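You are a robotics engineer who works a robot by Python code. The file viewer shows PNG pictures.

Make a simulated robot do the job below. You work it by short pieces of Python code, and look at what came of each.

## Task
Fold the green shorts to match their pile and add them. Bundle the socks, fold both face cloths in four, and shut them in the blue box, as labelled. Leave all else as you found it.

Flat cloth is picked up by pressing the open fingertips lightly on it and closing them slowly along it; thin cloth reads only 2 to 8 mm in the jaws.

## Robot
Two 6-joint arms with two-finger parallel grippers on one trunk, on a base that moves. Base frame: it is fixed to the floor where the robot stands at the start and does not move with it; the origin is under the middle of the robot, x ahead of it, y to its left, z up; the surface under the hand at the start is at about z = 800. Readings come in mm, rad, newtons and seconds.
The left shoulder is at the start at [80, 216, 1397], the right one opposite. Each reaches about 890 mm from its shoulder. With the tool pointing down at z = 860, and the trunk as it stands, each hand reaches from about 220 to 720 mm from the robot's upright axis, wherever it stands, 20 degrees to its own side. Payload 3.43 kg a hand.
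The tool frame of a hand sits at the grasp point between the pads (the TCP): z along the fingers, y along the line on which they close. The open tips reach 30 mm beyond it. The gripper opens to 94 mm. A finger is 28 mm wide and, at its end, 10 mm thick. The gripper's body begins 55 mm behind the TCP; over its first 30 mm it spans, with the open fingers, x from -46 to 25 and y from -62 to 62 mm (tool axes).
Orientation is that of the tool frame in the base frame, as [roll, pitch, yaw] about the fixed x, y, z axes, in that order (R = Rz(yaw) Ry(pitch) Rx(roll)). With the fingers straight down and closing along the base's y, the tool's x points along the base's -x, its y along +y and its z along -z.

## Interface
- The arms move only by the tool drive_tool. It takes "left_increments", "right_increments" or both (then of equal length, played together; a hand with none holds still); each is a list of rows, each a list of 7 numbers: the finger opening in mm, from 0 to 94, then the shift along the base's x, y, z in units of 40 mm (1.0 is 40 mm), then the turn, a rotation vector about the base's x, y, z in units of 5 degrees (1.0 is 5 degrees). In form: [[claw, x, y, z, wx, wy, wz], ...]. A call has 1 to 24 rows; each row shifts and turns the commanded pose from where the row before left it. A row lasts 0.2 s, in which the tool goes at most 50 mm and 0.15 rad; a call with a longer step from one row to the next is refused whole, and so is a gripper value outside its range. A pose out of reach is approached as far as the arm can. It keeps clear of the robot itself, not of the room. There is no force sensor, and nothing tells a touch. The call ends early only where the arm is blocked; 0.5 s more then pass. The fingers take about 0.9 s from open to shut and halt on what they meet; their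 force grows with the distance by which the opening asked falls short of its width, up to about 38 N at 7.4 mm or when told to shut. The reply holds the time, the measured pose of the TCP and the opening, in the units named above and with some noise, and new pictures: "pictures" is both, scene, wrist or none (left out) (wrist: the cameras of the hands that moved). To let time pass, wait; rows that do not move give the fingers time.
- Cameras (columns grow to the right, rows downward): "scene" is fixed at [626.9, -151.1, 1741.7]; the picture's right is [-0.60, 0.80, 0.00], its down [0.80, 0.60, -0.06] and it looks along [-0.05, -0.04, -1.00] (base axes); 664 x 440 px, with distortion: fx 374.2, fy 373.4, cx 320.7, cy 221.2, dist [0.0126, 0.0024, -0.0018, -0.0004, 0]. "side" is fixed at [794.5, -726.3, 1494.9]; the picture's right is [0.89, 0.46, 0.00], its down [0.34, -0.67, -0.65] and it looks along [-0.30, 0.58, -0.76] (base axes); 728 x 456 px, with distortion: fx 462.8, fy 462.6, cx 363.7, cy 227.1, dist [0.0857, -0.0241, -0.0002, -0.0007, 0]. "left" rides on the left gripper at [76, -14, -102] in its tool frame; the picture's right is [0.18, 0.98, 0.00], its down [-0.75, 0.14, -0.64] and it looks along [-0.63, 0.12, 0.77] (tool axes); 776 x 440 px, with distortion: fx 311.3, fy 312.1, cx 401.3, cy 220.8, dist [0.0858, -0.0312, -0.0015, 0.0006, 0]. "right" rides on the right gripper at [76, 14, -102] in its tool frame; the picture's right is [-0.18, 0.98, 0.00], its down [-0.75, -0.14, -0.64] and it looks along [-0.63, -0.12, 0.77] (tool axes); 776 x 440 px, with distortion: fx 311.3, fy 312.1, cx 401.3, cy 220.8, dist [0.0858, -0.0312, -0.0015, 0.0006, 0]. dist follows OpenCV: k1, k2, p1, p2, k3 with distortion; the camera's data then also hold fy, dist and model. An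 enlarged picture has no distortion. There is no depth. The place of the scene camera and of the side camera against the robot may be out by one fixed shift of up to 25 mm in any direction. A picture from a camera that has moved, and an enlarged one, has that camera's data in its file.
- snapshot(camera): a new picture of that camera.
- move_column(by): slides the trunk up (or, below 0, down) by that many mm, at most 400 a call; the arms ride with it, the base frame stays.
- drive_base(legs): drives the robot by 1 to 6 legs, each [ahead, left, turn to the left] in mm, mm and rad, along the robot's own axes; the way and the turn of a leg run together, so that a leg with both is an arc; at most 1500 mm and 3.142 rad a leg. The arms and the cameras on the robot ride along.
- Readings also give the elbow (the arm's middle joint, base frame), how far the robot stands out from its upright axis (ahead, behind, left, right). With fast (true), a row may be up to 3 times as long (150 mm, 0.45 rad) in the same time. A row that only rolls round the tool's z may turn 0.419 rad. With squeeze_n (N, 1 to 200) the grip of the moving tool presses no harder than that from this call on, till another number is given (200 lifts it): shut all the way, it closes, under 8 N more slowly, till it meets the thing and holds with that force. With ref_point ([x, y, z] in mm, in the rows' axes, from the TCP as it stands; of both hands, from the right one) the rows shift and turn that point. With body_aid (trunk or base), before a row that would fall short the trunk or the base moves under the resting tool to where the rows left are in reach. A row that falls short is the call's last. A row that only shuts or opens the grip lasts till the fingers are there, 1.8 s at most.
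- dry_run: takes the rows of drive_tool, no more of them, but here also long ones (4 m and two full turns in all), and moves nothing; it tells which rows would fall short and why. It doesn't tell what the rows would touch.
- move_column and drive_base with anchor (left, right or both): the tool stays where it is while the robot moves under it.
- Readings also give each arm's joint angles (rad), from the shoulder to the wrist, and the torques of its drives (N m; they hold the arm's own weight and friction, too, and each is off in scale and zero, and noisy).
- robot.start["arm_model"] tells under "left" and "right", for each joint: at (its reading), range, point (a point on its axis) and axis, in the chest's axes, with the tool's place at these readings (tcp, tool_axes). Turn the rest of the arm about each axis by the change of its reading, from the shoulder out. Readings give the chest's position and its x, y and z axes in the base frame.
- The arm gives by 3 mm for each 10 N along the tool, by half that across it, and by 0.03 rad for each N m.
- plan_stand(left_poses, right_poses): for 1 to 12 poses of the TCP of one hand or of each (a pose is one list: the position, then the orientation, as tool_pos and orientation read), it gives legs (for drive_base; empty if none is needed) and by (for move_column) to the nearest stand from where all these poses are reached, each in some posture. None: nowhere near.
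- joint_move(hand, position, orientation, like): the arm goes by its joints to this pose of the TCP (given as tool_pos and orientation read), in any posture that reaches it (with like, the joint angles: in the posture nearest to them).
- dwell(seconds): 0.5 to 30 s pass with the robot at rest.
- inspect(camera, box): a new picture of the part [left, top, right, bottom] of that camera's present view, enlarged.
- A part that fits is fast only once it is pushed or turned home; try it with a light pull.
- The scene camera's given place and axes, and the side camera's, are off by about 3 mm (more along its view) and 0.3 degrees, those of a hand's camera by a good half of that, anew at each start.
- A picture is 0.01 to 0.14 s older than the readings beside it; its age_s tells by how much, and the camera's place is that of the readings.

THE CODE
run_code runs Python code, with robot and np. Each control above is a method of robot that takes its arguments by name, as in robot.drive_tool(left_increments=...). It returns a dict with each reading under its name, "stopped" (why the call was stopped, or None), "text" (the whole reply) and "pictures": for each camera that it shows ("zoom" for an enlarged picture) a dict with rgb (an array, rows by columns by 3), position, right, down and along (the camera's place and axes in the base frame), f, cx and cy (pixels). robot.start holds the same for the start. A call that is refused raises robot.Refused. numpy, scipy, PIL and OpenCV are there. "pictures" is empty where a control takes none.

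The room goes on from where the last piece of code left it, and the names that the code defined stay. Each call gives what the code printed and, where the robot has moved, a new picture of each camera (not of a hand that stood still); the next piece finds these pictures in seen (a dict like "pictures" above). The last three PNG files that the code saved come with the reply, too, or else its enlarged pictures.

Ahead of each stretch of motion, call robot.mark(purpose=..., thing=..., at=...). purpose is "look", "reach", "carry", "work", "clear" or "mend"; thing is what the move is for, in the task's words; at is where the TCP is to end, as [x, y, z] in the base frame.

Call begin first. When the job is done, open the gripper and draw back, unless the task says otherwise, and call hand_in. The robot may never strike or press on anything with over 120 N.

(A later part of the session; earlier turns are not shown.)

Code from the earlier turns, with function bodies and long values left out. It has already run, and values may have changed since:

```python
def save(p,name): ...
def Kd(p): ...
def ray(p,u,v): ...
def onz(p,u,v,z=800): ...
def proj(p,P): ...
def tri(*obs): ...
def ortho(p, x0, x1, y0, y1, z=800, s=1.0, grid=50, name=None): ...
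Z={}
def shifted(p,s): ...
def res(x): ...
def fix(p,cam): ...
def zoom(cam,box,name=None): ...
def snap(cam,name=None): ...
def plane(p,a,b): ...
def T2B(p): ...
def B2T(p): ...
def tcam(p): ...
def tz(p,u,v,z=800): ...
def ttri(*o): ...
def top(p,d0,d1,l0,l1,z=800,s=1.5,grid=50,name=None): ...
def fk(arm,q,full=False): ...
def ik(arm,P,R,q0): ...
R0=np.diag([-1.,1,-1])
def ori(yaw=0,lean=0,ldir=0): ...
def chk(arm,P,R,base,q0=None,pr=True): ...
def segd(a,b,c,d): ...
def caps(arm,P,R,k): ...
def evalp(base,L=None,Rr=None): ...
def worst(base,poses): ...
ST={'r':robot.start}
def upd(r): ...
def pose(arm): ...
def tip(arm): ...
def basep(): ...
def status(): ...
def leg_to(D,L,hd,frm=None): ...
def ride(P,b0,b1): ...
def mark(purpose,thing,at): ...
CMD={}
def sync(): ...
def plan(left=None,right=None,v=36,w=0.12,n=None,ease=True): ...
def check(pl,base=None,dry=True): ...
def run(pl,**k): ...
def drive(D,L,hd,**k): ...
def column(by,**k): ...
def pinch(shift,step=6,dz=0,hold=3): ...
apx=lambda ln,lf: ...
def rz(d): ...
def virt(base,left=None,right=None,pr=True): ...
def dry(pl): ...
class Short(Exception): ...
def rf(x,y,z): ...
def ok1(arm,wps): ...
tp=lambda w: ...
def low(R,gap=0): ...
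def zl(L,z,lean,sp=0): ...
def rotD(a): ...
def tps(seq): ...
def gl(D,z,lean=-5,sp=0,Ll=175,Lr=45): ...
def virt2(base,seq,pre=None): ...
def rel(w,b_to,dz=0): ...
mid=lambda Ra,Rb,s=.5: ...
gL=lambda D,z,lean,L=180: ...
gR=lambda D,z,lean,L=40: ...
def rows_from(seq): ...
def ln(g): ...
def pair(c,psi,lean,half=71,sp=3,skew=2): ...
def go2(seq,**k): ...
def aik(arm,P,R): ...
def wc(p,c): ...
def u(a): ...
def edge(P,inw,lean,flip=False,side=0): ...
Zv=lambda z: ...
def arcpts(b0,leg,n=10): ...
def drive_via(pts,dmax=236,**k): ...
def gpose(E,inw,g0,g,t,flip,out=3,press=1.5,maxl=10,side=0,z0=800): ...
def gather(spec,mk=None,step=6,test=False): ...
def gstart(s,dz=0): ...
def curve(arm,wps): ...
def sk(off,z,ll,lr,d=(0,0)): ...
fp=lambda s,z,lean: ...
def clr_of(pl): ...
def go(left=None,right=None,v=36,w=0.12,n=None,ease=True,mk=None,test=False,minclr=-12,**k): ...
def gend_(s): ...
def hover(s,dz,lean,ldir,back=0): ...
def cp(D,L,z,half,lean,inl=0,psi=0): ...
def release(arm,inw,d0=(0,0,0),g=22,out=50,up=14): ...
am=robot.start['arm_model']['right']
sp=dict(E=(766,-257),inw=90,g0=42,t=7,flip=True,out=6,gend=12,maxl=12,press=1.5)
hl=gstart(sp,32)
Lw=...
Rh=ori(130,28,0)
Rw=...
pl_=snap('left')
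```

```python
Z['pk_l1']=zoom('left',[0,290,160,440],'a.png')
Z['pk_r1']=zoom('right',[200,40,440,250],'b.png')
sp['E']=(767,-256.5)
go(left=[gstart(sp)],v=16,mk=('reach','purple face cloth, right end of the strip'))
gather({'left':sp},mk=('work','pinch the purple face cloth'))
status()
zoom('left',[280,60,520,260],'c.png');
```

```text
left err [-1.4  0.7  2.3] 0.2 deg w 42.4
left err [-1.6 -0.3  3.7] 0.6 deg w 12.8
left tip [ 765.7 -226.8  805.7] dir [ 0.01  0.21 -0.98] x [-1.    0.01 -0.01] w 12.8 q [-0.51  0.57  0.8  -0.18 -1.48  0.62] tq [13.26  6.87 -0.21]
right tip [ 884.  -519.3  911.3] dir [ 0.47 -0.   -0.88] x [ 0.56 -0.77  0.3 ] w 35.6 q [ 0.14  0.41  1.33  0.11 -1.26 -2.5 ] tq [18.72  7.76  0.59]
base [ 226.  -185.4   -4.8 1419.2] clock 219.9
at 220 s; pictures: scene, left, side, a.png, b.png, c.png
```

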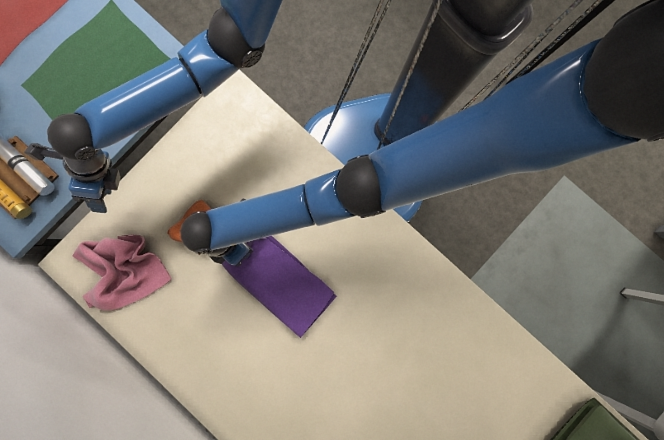

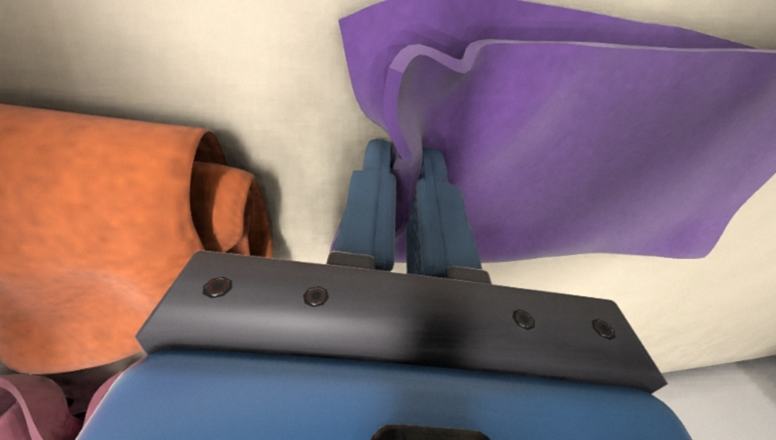

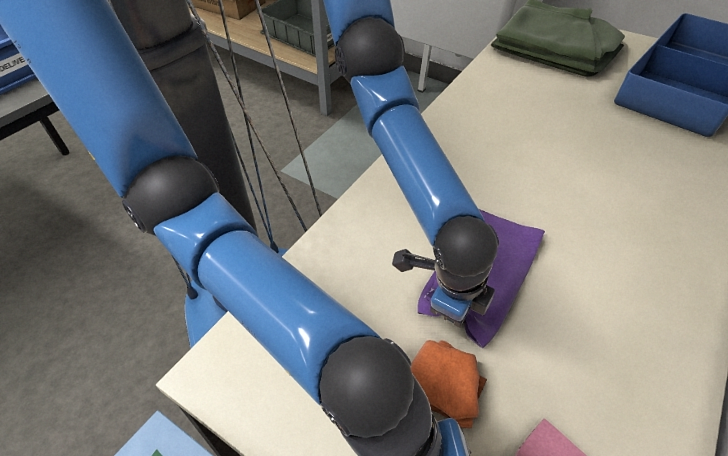

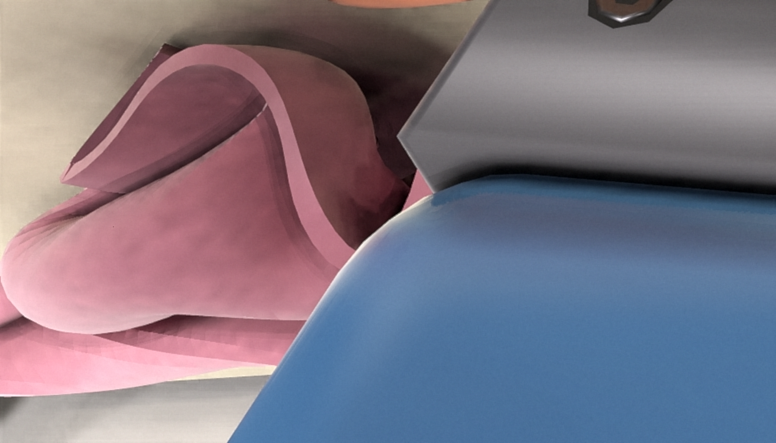

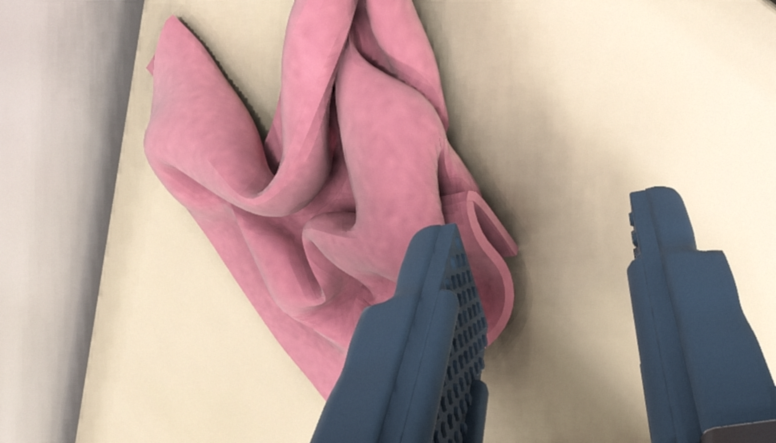

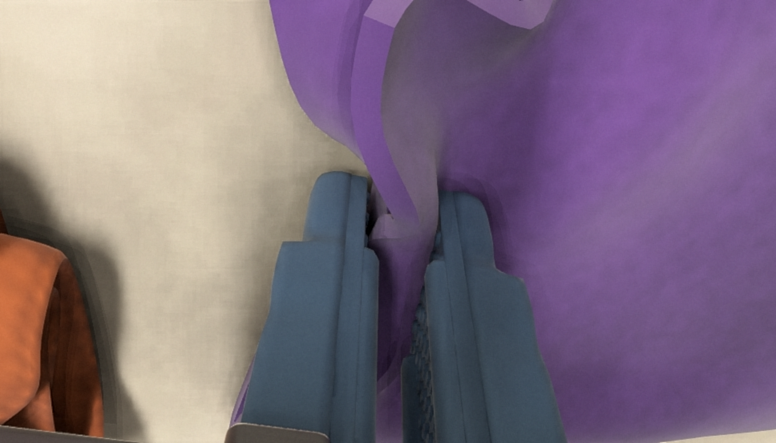

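```python
W=[(np.array([767,-215,840.]),ori(0,14,90),0),(np.array([766,-175,883.]),ori(0,8,90),0),(np.array([766,-115,898.]),ori(0,6,-90),0),(np.array([765,-60,878.]),ori(0,22,-90),0),(np.array([765,-30,848.]),ori(0,32,-90),0)]
go(left=W,v=26,mk=('work','fold the purple face cloth in four'))
status()
Z['a']=zoom('scene',[225,225,365,365],'a.png')
Z['b']=zoom('side',[395,170,585,350],'b.png')
```

```text
left err [-0.9  0.7  2.1] 0.4 deg w 12.8
left tip [764.3 -29.3 850.1] dir [ 0.01 -0.53 -0.85] x [-1.   -0.01 -0.  ] w 12.8 q [ 0.25  0.25  1.35  0.56 -1.67 -0.12] tq [10.74  8.96 -0.23]
right tip [ 884.3 -519.   911.2] dir [ 0.47 -0.   -0.88] x [ 0.56 -0.77  0.3 ] w 35.6 q [ 0.14  0.41  1.33  0.11 -1.26 -2.5 ] tq [19.3   7.54  0.66]
base [ 226.5 -185.    -4.8 1419.2] clock 223.1
at 223 s; pictures: scene, left, side, a.png, b.png
```

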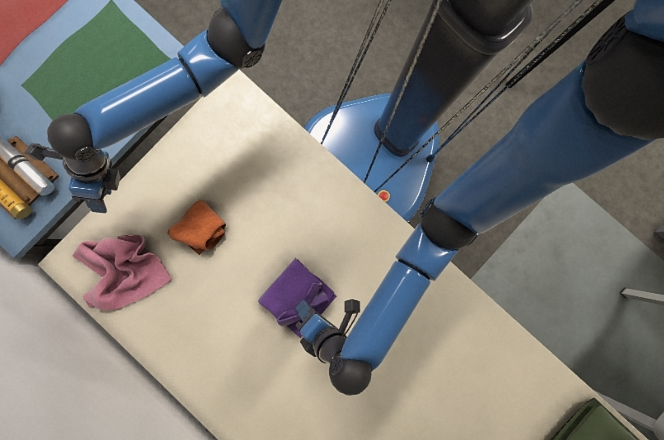

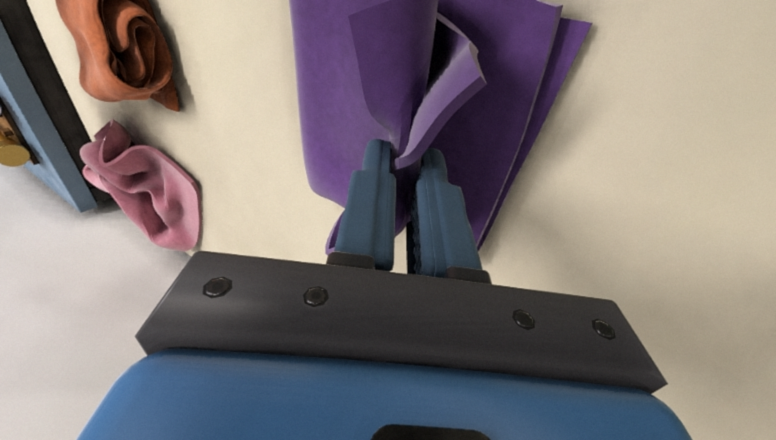

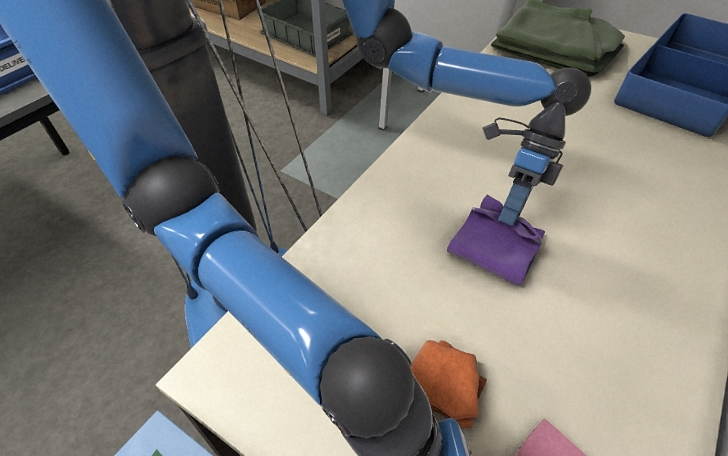

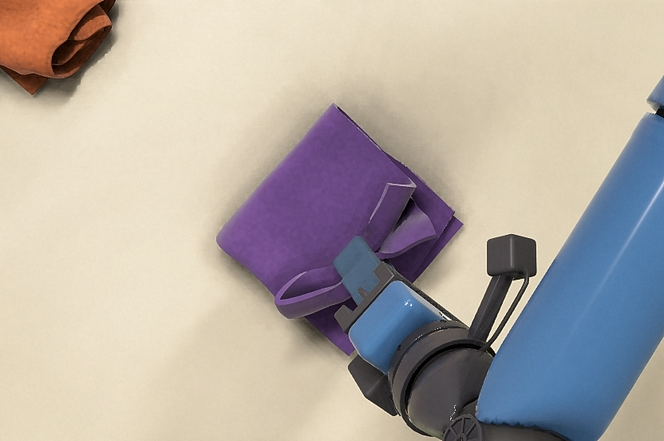

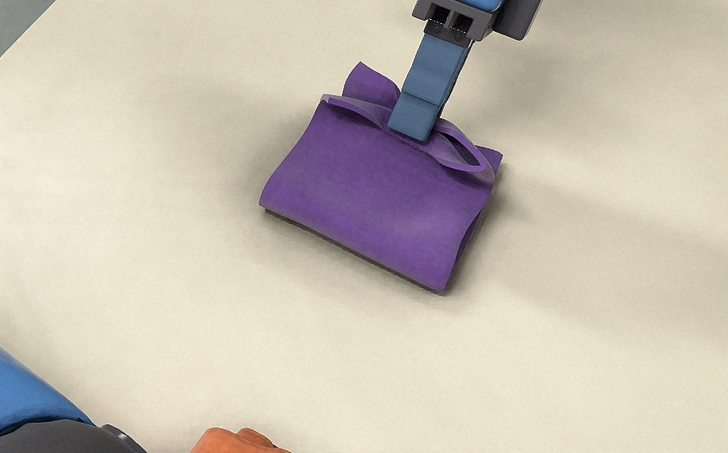

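```python
top(Z['a'],660,880,-160,60,806,3.5,20,'a.png')
pl_=snap('left');top(pl_,660,880,-160,60,804,3.5,20,'b.png')
Z['c']=zoom('left',[280,0,600,220],'c.png')
print(ttri((Z['a'],415,186),(Z['b'],323,97)))
print(ttri((Z['a'],335,104),(Z['b'],261,203)))
print(ttri((Z['a'],217,240),(Z['b'],443,290)))
print(ttri((Z['a'],463,222),(Z['b'],361,62)))
```

```text
(array([700.9, -35.3, 848.4]), [1.3, 1.3])
(array([ 698.5, -122.7,  810.6]), [0.6, 0.6])
(array([ 839.5, -118.9,  805.4]), [0.0, 0.0])
(array([703.3,  11.8, 848.6]), [8.8, 8.8])
at 223 s; pictures: a.png, b.png, c.png
```

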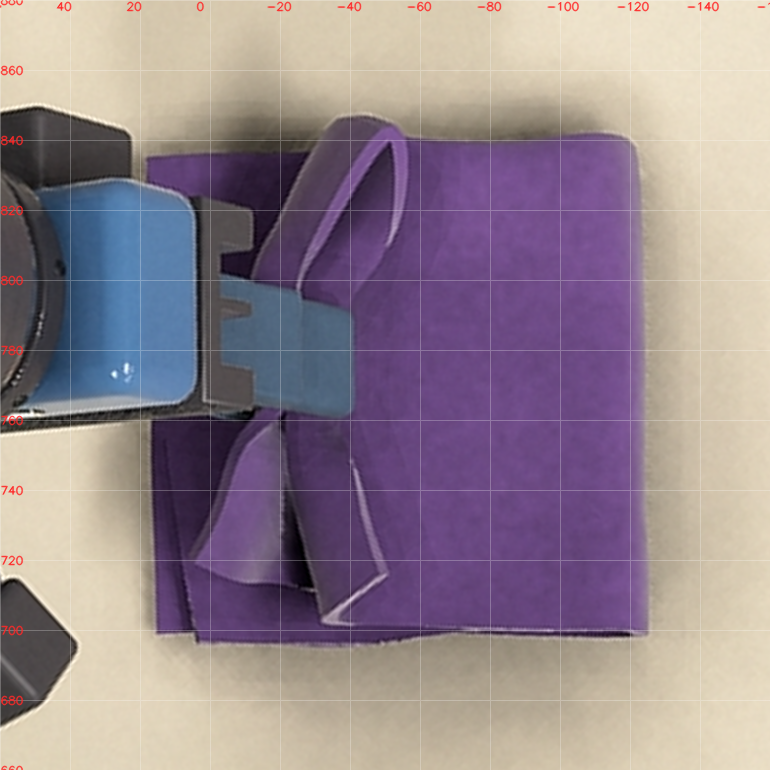

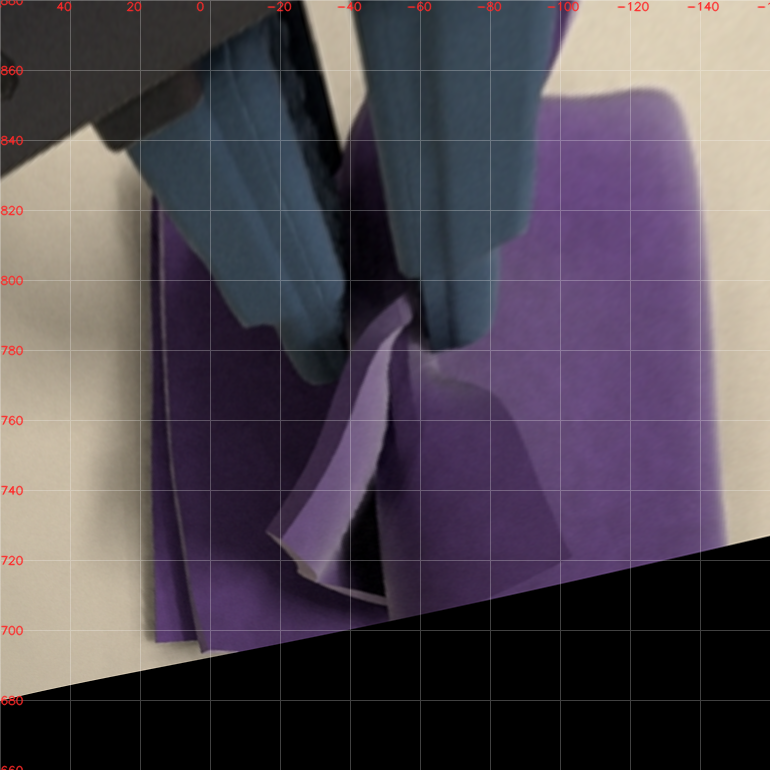

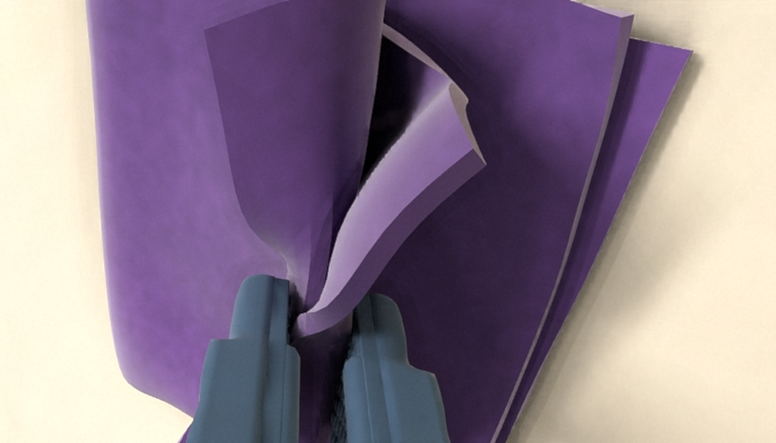

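```python
go(left=[(np.array([765,-21,821.]),ori(0,28,-90),0)],v=16,mk=('work','fold the purple face cloth in four'))
Rr_=ori(0,16,-90)
W=[(np.array([765,-17,821.]),ori(0,22,-90),26),(np.array([765,5,820.]),Rr_,26),(np.array([765,38,821.]),Rr_,26),(np.array([767,50,862.]),ori(0,10,-90),36)]
go(left=W,v=18,mk=('clear','purple face cloth'))
status()
Z['a']=zoom('scene',[235,235,365,365],'a.png')
Z['b']=zoom('side',[420,180,575,310],'b.png')
top(Z['a'],660,880,-160,60,810,3.5,20,'c.png');
```

```text
left err [-1.7  0.3  2. ] 0.3 deg w 12.8
left err [-1.3  0.4  2.1] 0.2 deg w 36.0
left tip [765.8  50.3 864.1] dir [ 0.   -0.18 -0.98] x [-1. -0. -0.] w 36.0 q [ 0.24  0.26  1.49  0.18 -1.76 -0.12] tq [11.13  7.98 -0.21]
right tip [ 884.3 -519.   911.1] dir [ 0.47 -0.   -0.88] x [ 0.56 -0.77  0.3 ] w 35.6 q [ 0.14  0.41  1.33  0.11 -1.26 -2.5 ] tq [18.29  7.86  0.49]
base [ 226.6 -185.1   -4.8 1419.2] clock 227.0
at 227 s; pictures: scene, left, side, a.png, b.png, c.png
```

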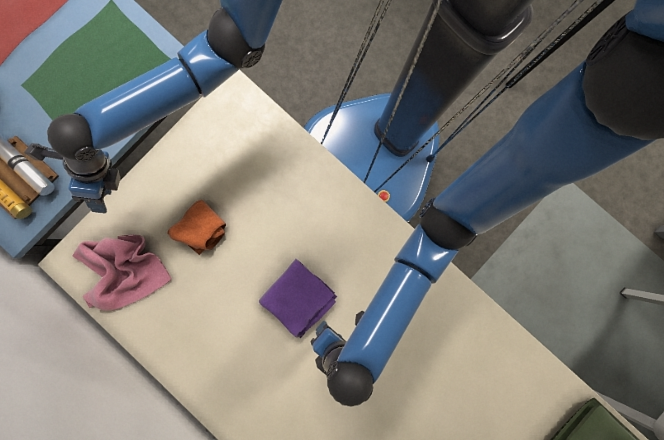

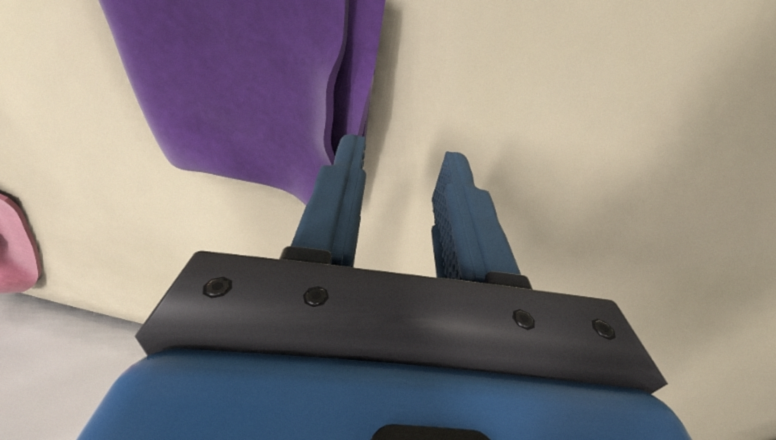

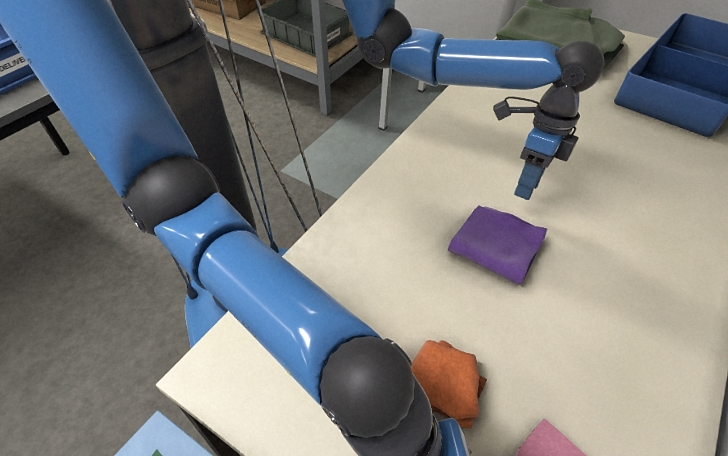

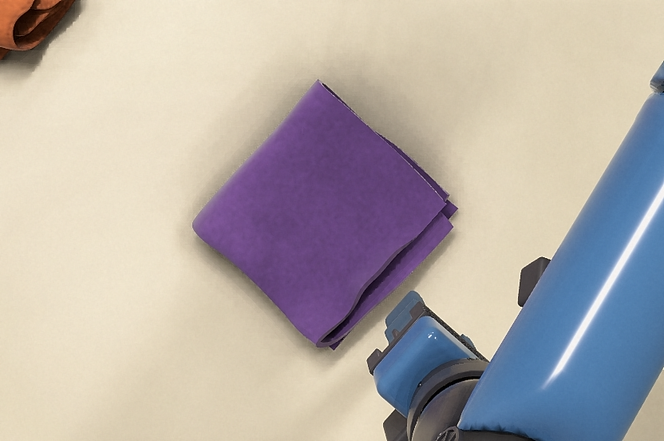

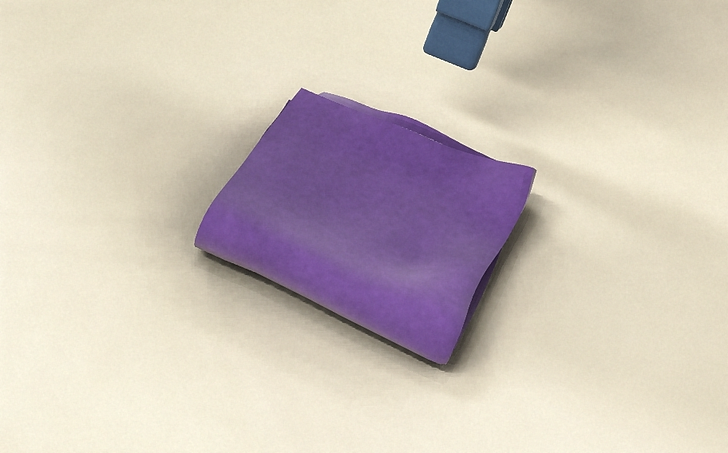

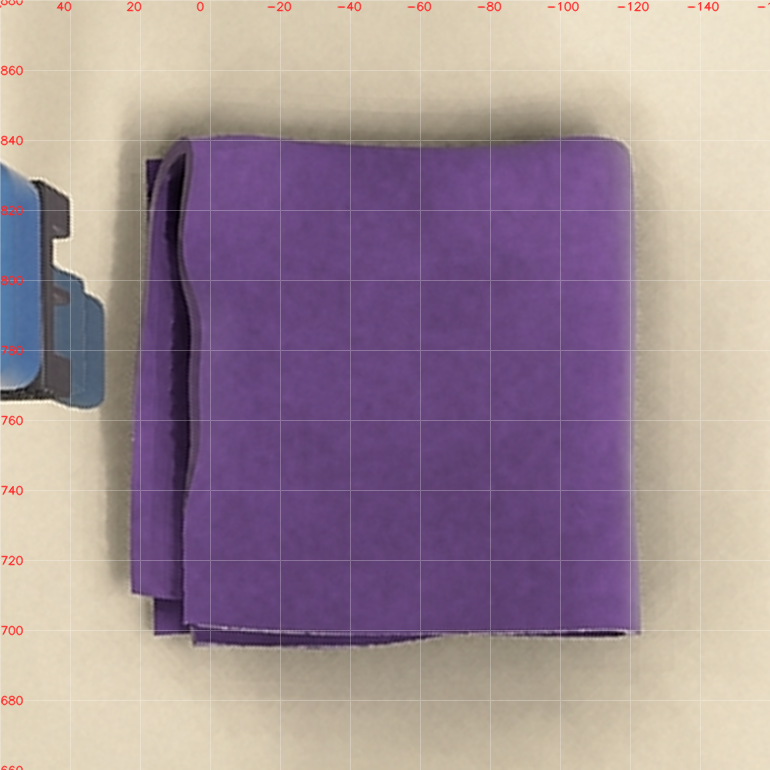

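```python
Z['pk_r2']=zoom('right',[300,100,420,200],'a.png')
Z['pk_s2']=zoom('scene',[108,226,152,258],'b.png')
print(ttri((Z['pk_s'],312,70),(Z['pk_l1'],63,181),(Z['pk_r1'],472,191)))
print(ttri((Z['pk_s'],381,64),(Z['pk_l1'],163,45),(Z['pk_r1'],517,255)))
print(ttri((Z['pk_s'],548,262),(Z['pk_d'],338,238)))
```

```text
(array([ 949.6, -477.5,  822.7]), [3.2, 1.7, 3.1])
(array([ 926.7, -459. ,  802.7]), [4.0, 2.1, 2.6])
(array([ 947.3, -314.9,  798.6]), [0.4, 0.4])
at 227 s; pictures: a.png, b.png
```

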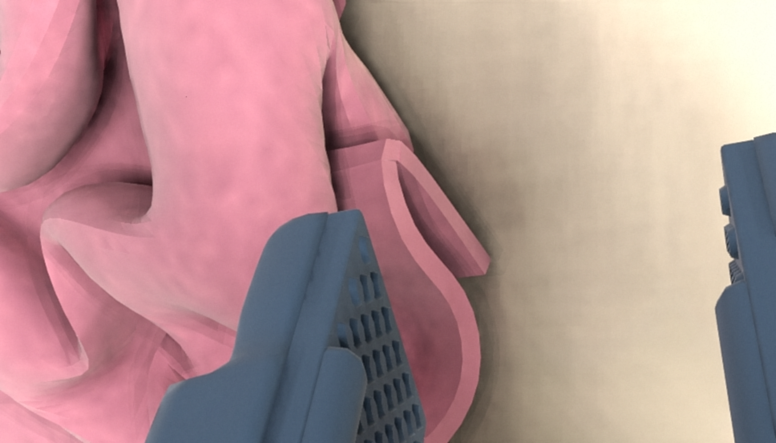

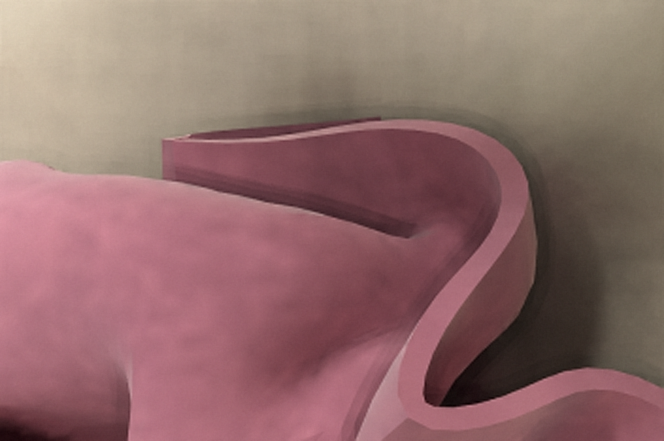

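```python
r=ST['r'];print({k:v for k,v in r.items() if k not in('pictures','text') and 'joint' not in k})
spK=dict(E=(943,-312),inw=-59,g0=44,t=3.5,flip=False,out=6,gend=7,maxl=12,press=1.3)
for side in (0,10):
  s_=dict(spK,side=side);a=gstart(s_);s2_=dict(s_);s2_.pop('gend');b=gpose(g=7,**s2_)
  for hd in(-4.8,-10,-15,-20):
    for Lb in(-185,-215):
        print(side,hd,Lb,[ (ch,{k:int(v) for k,v in evalp((226,Lb,hd,ch),tp(a)).items()}['lreach'],int(evalp((226,Lb,hd,ch),tp(b))['lreach']),int(evalp((226,Lb,hd,ch),tp(a))['lq6']),int(evalp((226,Lb,hd,ch),tp(a))['lelb'])) for ch in(1150,1220,1290)])
zoom('scene',[270,40,520,240],'a.png');zoom('side',[130,120,340,360],'b.png');
```

```text
{'stopped': None, 'clock': 227.0, 'left_tool_pos': [767.4, -22.2, 893.6], 'left_orientation': [-2.965, 0.002, 3.042], 'left_gripper_width': 36.0, 'left_elbow': [452.0, -3.0, 1078.0], 'right_tool_pos': [813.1, -604.4, 937.5], 'right_orientation': [-2.752, -0.309, -1.039], 'right_gripper_width': 35.6, 'right_elbow': [414.0, -491.0, 1102.0], 'trunk travel left (down, up)': [-752.0, 88.0], 'robot x, y, heading': [205.2, -208.1, -0.184], 'stands out': [710.0, 370.0, 370.0, 370.0], 'chest position': [206.7, -207.1, 1419.2], 'chest axes': [[0.9828, -0.1848, -0.0003], [0.1848, 0.9828, -0.0001], [0.0003, 0.0, 1.0]]}
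0 -4.8 -185 [(1150, -30, -18, 107, 211), (1220, -44, -33, 126, 247), (1290, -65, -55, 144, 286)]
0 -4.8 -215 [(1150, -16, -5, 107, 210), (1220, -31, -20, 127, 245), (1290, -52, -42, 145, 284)]
0 -10 -185 [(1150, -9, 1, 108, 209), (1220, -24, -13, 127, 244), (1290, -46, -35, 146, 282)]
0 -10 -215 [(1150, 3, 15, 85, 172), (1220, -11, 0, 128, 243), (1290, -33, -23, 147, 280)]
0 -15 -185 [(1150, 10, 21, 72, 151), (1220, -5, 5, 129, 242), (1290, -27, -17, 148, 279)]
0 -15 -215 [(1150, 23, 34, 53, 121), (1220, 7, 18, 97, 191), (1290, -14, -4, 149, 277)]
0 -20 -185 [(1150, 29, 41, 47, 110), (1220, 13, 24, 88, 176), (1290, -8, 0, 150, 276)]
0 -20 -215 [(1150, 42, 54, 34, 91), (1220, 26, 37, 71, 150), (1290, 3, 13, 129, 241)]
10 -4.8 -185 [(1150, -10, 0, 125, 209), (1220, -25, -15, 144, 244), (1290, -47, -37, 162, 282)]
10 -4.8 -215 [(1150, 4, 15, 103, 171), (1220, -11, 0, 146, 242), (1290, -33, -23, 165, 280)]
10 -10 -185 [(1150, 9, 21, 90, 151), (1220, -5, 4, 145, 241), (1290, -27, -17, 164, 279)]
10 -10 -215 [(1150, 24, 35, 70, 118), (1220, 8, 19, 114, 188), (1290, -13, -4, 167, 276)]
10 -15 -185 [(1150, 29, 40, 64, 110), (1220, 13, 24, 105, 176), (1290, -9, 0, 166, 275)]
10 -15 -215 [(1150, 44, 55, 52, 88), (1220, 27, 38, 88, 147), (1290, 4, 14, 144, 236)]
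10 -20 -185 [(1150, 48, 60, 47, 82), (1220, 32, 43, 83, 140), (1290, 9, 19, 134, 221)]
10 -20 -215 [(1150, 63, 74, 37, 66), (1220, 46, 57, 72, 121), (1290, 23, 32, 116, 192)]
at 227 s; pictures: a.png, b.png
```

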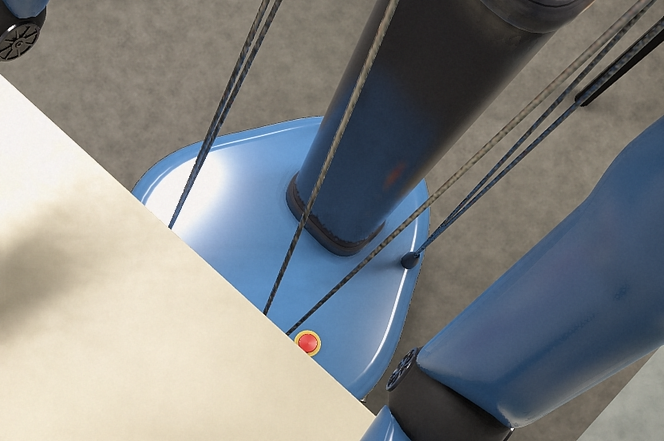

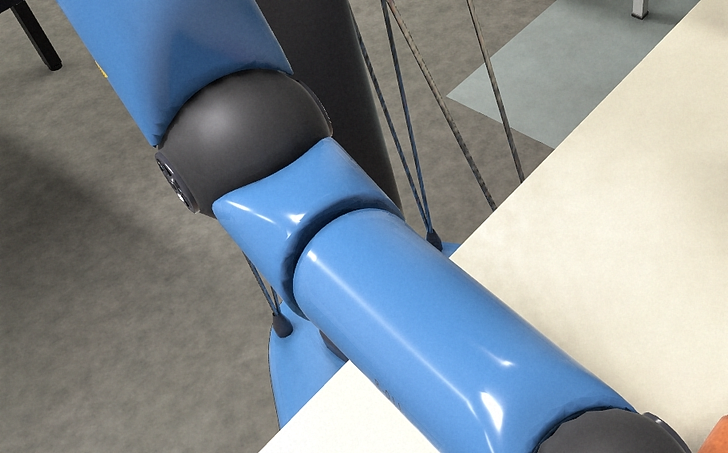

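```python
B1=(226,-205,-10,1180)
spK=dict(E=(943,-312),inw=-59,g0=44,t=3.5,flip=False,out=6,gend=7,maxl=12,press=1.3,side=10)
HL=(np.array([905,-280,872.]),ori(0,30,-25)@R0.T@ori(31),44)
HR=(tip('right'),CMD['right'][1],36)
b0=tuple(basep())
for B in [b0,(226,-205,-10,1419),(226,-205,-10,1300),B1]:
    print(np.round(B),worst(B,tps([(HL,HR)])))
print(worst(B1,tps([(gstart(spK),HR)])),worst(B1,tps([(gstart(spK,25),HR)])))
spR=dict(E=(925,-400),inw=45,g0=44,t=3.5,flip=False,out=6,gend=7,maxl=12,press=1.3)
PL=(np.array([915,-150,825.]),ori(0,20,-60)@R0.T@ori(31),0)
print(worst(B1,tps([(PL,gstart(spR))])),worst(B1,tps([(PL,HR)])))
virt(B1,[HL,gstart(spK,25),gstart(spK),PL],[HR,HR,HR,gstart(spR)])
```

```text
[ 227. -185.   -5. 1419.] (np.float64(45.92238570261668), {'lreach': 45, 'lq6': 203, 'laz': 100, 'lelb': 251, 'rreach': 101, 'rq6': 148, 'raz': 210, 'relb': 222, 'clr': 112})
[ 226 -205  -10 1419] (np.float64(70.45443882102268), {'lreach': 70, 'lq6': 189, 'laz': 125, 'lelb': 228, 'rreach': 88, 'rq6': 155, 'raz': 180, 'relb': 231, 'clr': 112})
[ 226 -205  -10 1300] (np.float64(88.5233897690561), {'lreach': 128, 'lq6': 117, 'laz': 125, 'lelb': 114, 'rreach': 138, 'rq6': 88, 'raz': 180, 'relb': 126, 'clr': 112})
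[ 226 -205  -10 1180] (np.float64(24.50892033513685), {'lreach': 165, 'lq6': 55, 'laz': 125, 'lelb': 24, 'rreach': 166, 'rq6': 30, 'raz': 180, 'relb': 44, 'clr': 112})
(np.float64(13.808521138080096), {'lreach': 13, 'lq6': 93, 'laz': 111, 'lelb': 155, 'rreach': 166, 'rq6': 30, 'raz': 180, 'relb': 44, 'clr': 57}) (np.float64(18.819696349917876), {'lreach': 18, 'lq6': 78, 'laz': 111, 'lelb': 157, 'rreach': 166, 'rq6': 30, 'raz': 180, 'relb': 44, 'clr': 46})
(np.float64(9.134078742605084), {'lreach': 129, 'lq6': 24, 'laz': 188, 'lelb': 32, 'rreach': 9, 'rq6': 81, 'raz': 136, 'relb': 168, 'clr': 141}) (np.float64(24.41596592220021), {'lreach': 129, 'lq6': 24, 'laz': 188, 'lelb': 32, 'rreach': 166, 'rq6': 30, 'raz': 180, 'relb': 44, 'clr': 253})
(226, -205, -10, 1180) every row is in reach
at 227 s; pictures: scene, side
```

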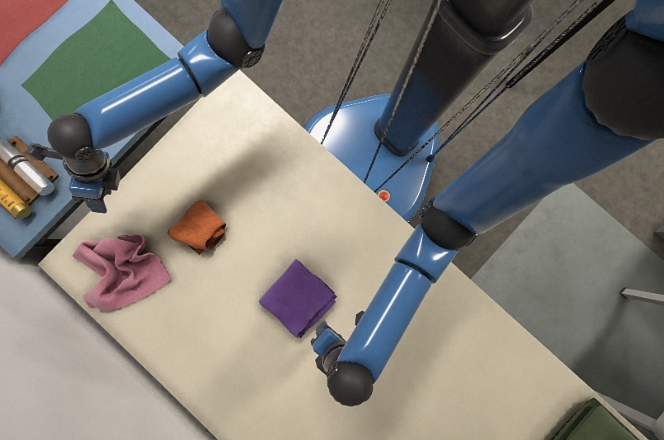

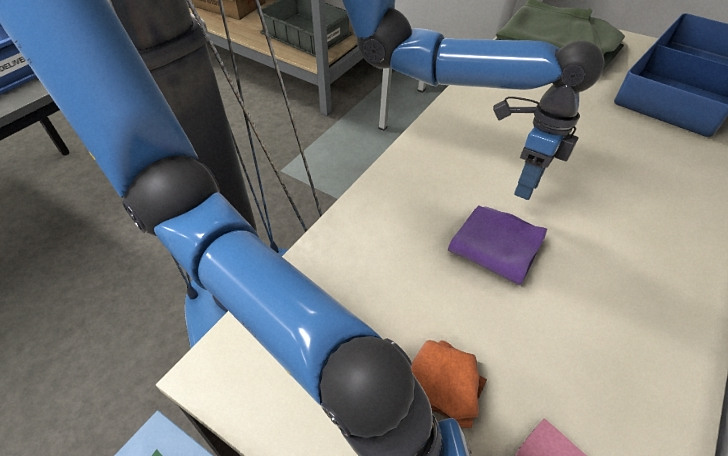

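```python
B1=(226,-205,-10,1190)
HL=(np.array([910,-285,862.]),ori(0,25,-25)@R0.T@ori(31),44)
print(worst(basep(),tps([(HL,HR)])),worst(B1,tps([(HL,HR)])))
go(left=[(np.array([830,-90,880.]),mid(CMD['left'][1],HL[1],.5),44),HL],mk=('reach','pink face cloth, near left corner'))
r=drive(226,-205,-10,anchor='both');print(r['stopped'])
r=column(1190-basep()[3],anchor='both');print(r['stopped'])
status()
pl_=snap('left');top(pl_,900,1040,-400,-260,802,5,10,'a.png');
```

```text
(np.float64(24.50906411341657), {'lreach': 24, 'lq6': 203, 'laz': 99, 'lelb': 277, 'rreach': 101, 'rq6': 148, 'raz': 210, 'relb': 222, 'clr': 102}) (np.float64(34.95003805150407), {'lreach': 138, 'lq6': 53, 'laz': 124, 'lelb': 45, 'rreach': 164, 'rq6': 34, 'raz': 180, 'relb': 50, 'clr': 102})
left err [-1.6  0.5  2.1] 0.2 deg w 44.0
None
None
left tip [ 908.1 -281.8  863.4] dir [ 0.39 -0.18 -0.9 ] x [-0.81 -0.54 -0.24] w 44.0 q [-0.28  0.65  1.54 -0.01 -1.74  1.  ] tq [15.52  8.06  0.54]
right tip [ 885.3 -517.1  910.9] dir [ 0.47 -0.   -0.88] x [ 0.56 -0.77  0.3 ] w 35.6 q [-0.    0.67  1.64  0.08 -1.83 -2.39] tq [20.99  6.21  0.68]
base [ 225.8 -205.5   -9.8 1191.1] clock 235.9
at 236 s; pictures: scene, left, side, a.png
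```

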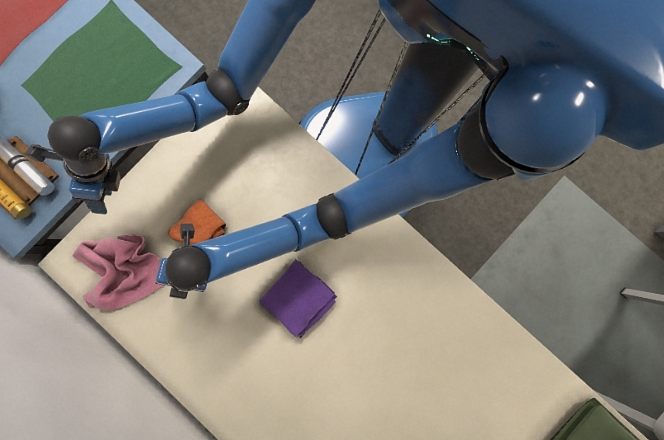

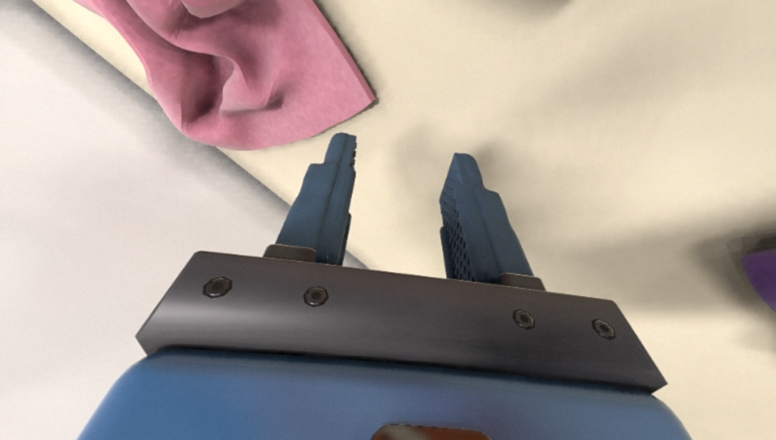

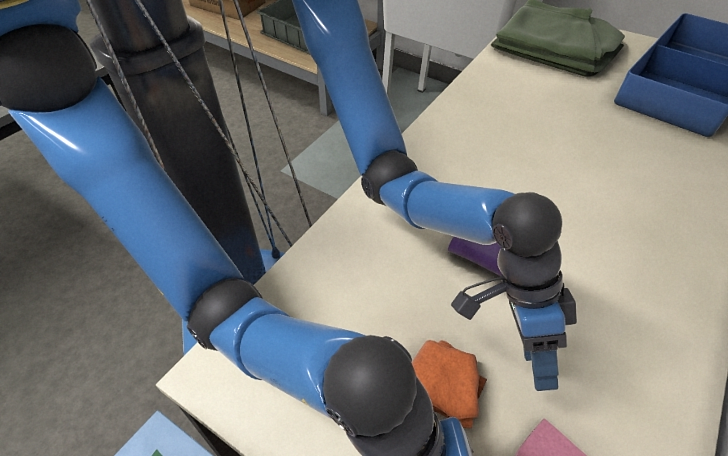

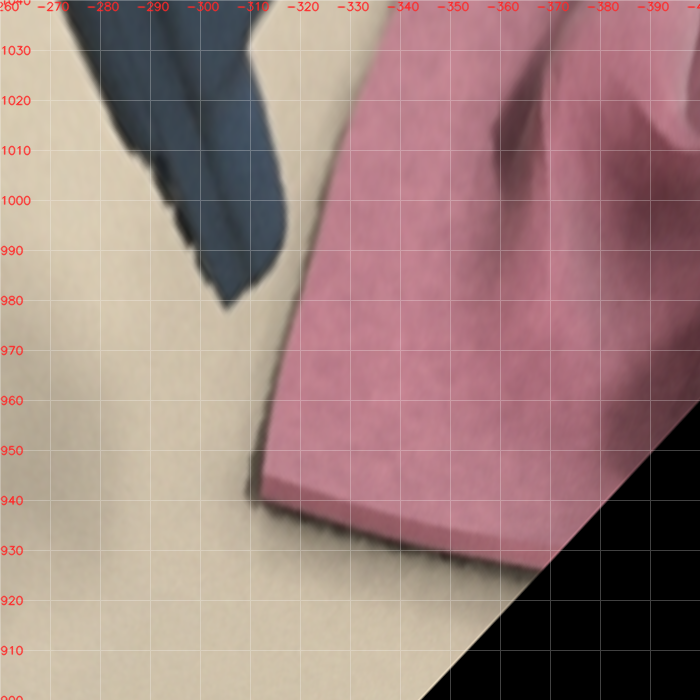

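```python
E_=np.array([942,-312.3])+3*u(31)[:2]
spK=dict(E=tuple(E_),inw=-59,g0=44,t=3.8,flip=False,out=7,gend=7,maxl=12,press=2.2,side=7)
print(worst(basep(),tps([(gstart(spK),HR)])))
a=gstart(spK,18)
go(left=[a,gstart(spK)],v=22,mk=('reach','pink face cloth, near left corner'))
gather({'left':spK},mk=('work','pinch the pink face cloth'))
status()
zoom('left',[280,40,520,240],'c.png');
```

```text
(np.float64(6.081775329064385), {'lreach': 6, 'lq6': 106, 'laz': 115, 'lelb': 183, 'rreach': 165, 'rq6': 35, 'raz': 181, 'relb': 50, 'clr': 61})
left err [ 0.1 -0.4  2.2] 0.2 deg w 44.0
left err [-0.2 -0.8  2.5] 0.3 deg w 4.4
left tip [ 961.7 -340.1  803.9] dir [ 0.21 -0.11 -0.97] x [-0.85 -0.51 -0.12] w 4.4 q [-0.32  1.03  0.65  0.   -1.44  1.02] tq [17.88  7.05  0.24]
right tip [ 884.8 -516.9  910.9] dir [ 0.47 -0.   -0.88] x [ 0.56 -0.77  0.3 ] w 35.6 q [-0.    0.67  1.64  0.08 -1.83 -2.39] tq [21.55  6.5   0.58]
base [ 225.  -205.3   -9.8 1191. ] clock 239.9
at 240 s; pictures: scene, left, side, c.png
```

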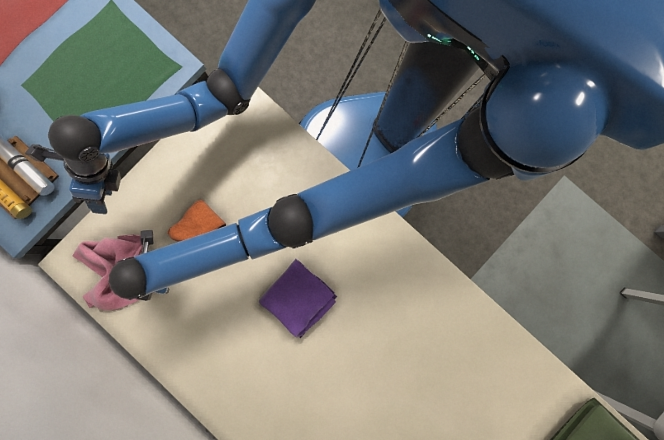

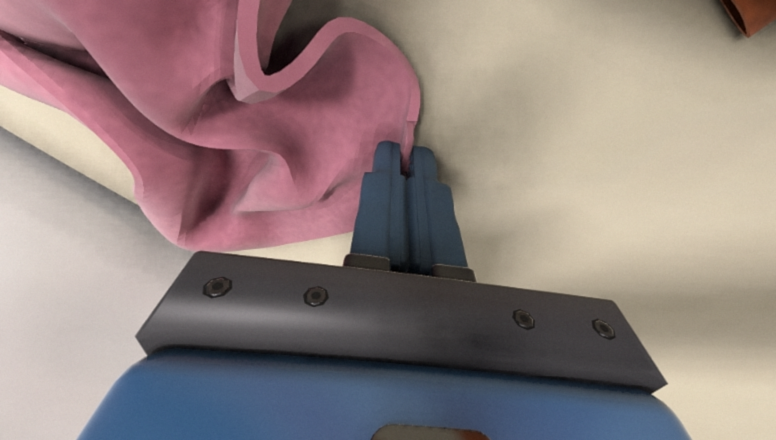

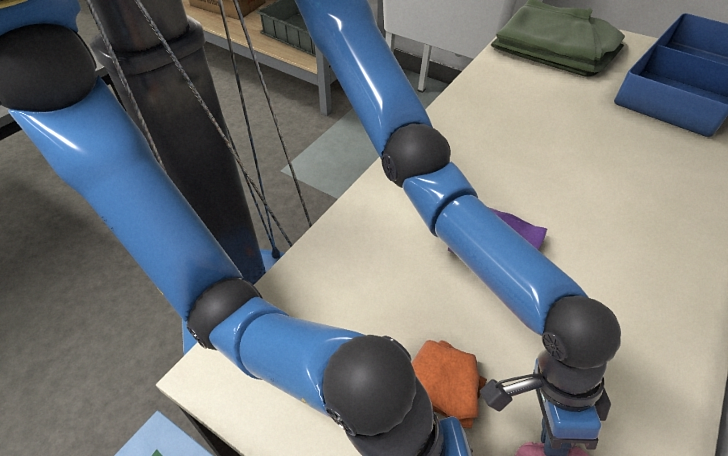

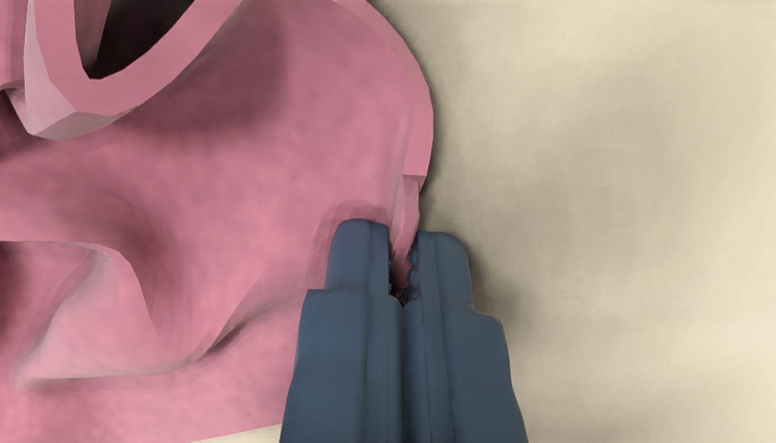

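```python
PL=(np.array([935,-160,828.]),ori(0,22,-55)@R0.T@ori(36),0)
print(worst(basep(),tps([(PL,HR)])))
go(left=[(np.array([952,-315,826.]),mid(CMD['left'][1],PL[1],.35),0),PL],v=24,mk=('work','draw the pink face cloth\'s edge straight'))
status()
Z['pk_s']=zoom('scene',[80,215,240,345],'a.png')
top(Z['pk_s'],840,1150,-540,-120,803,2.4,20,'c.png');
```

```text
(np.float64(35.51165936458052), {'lreach': 115, 'lq6': 44, 'laz': 186, 'lelb': 48, 'rreach': 164, 'rq6': 35, 'raz': 181, 'relb': 51, 'clr': 240})
left err [-0.1 -0.2 -0.8] 0.2 deg w 4.0
left tip [ 934.9 -160.1  827.2] dir [ 0.22 -0.3  -0.93] x [-0.81 -0.59  0.  ] w 4.0 q [ 0.02  0.66  1.4   0.28 -1.78  0.87] tq [16.73  8.7   0.44]
right tip [ 885.5 -517.2  910.3] dir [ 0.47 -0.   -0.88] x [ 0.56 -0.77  0.3 ] w 35.6 q [-0.    0.67  1.64  0.08 -1.83 -2.39] tq [21.46  6.86  0.55]
base [ 225.9 -205.7   -9.8 1190.9] clock 242.7
at 243 s; pictures: scene, left, side, a.png, c.png
```

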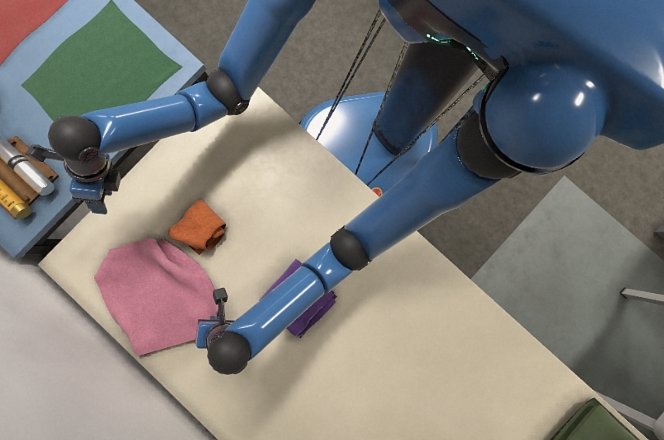

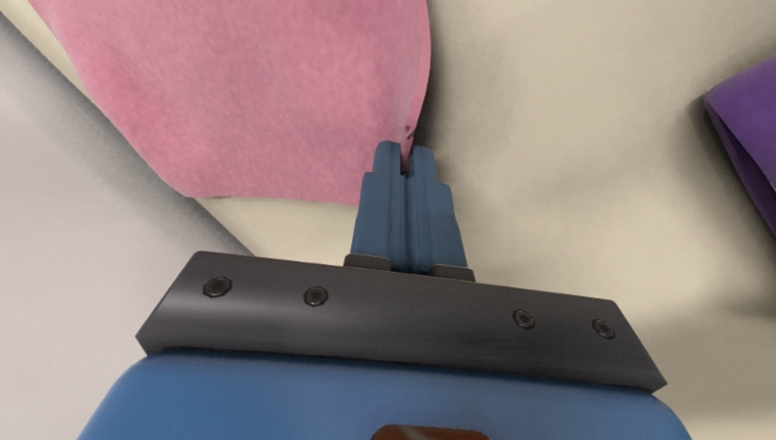

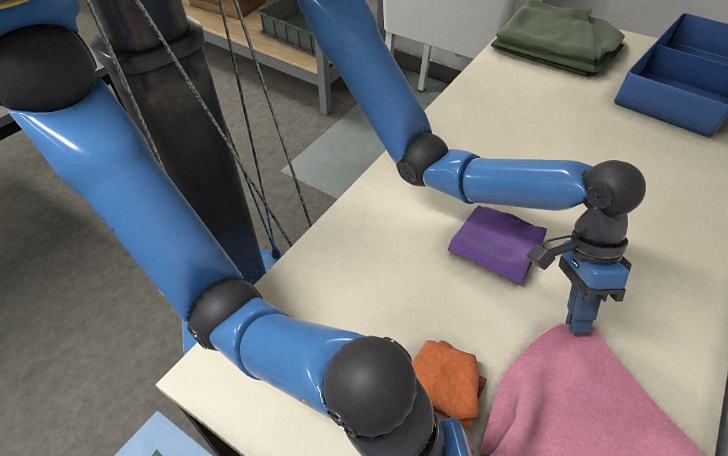

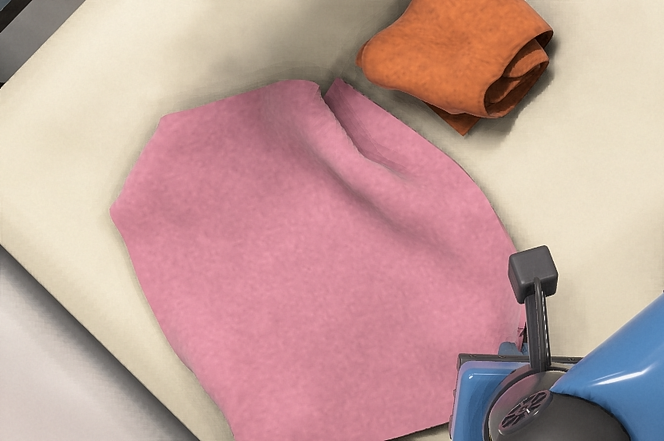

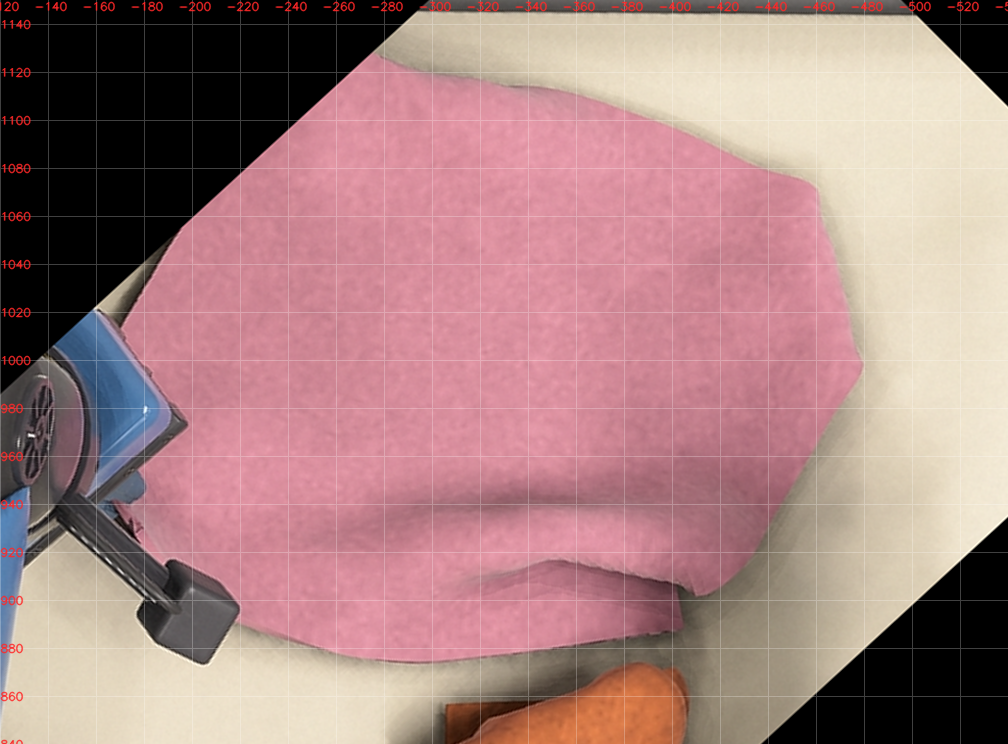

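```python
snap('right','a.png')
Z['k_s']=zoom('scene',[135,215,195,265],'b.png')
Z['k_d']=zoom('side',[440,380,560,456],'c.png')
```

```text
at 243 s; pictures: a.png, b.png, c.png
```

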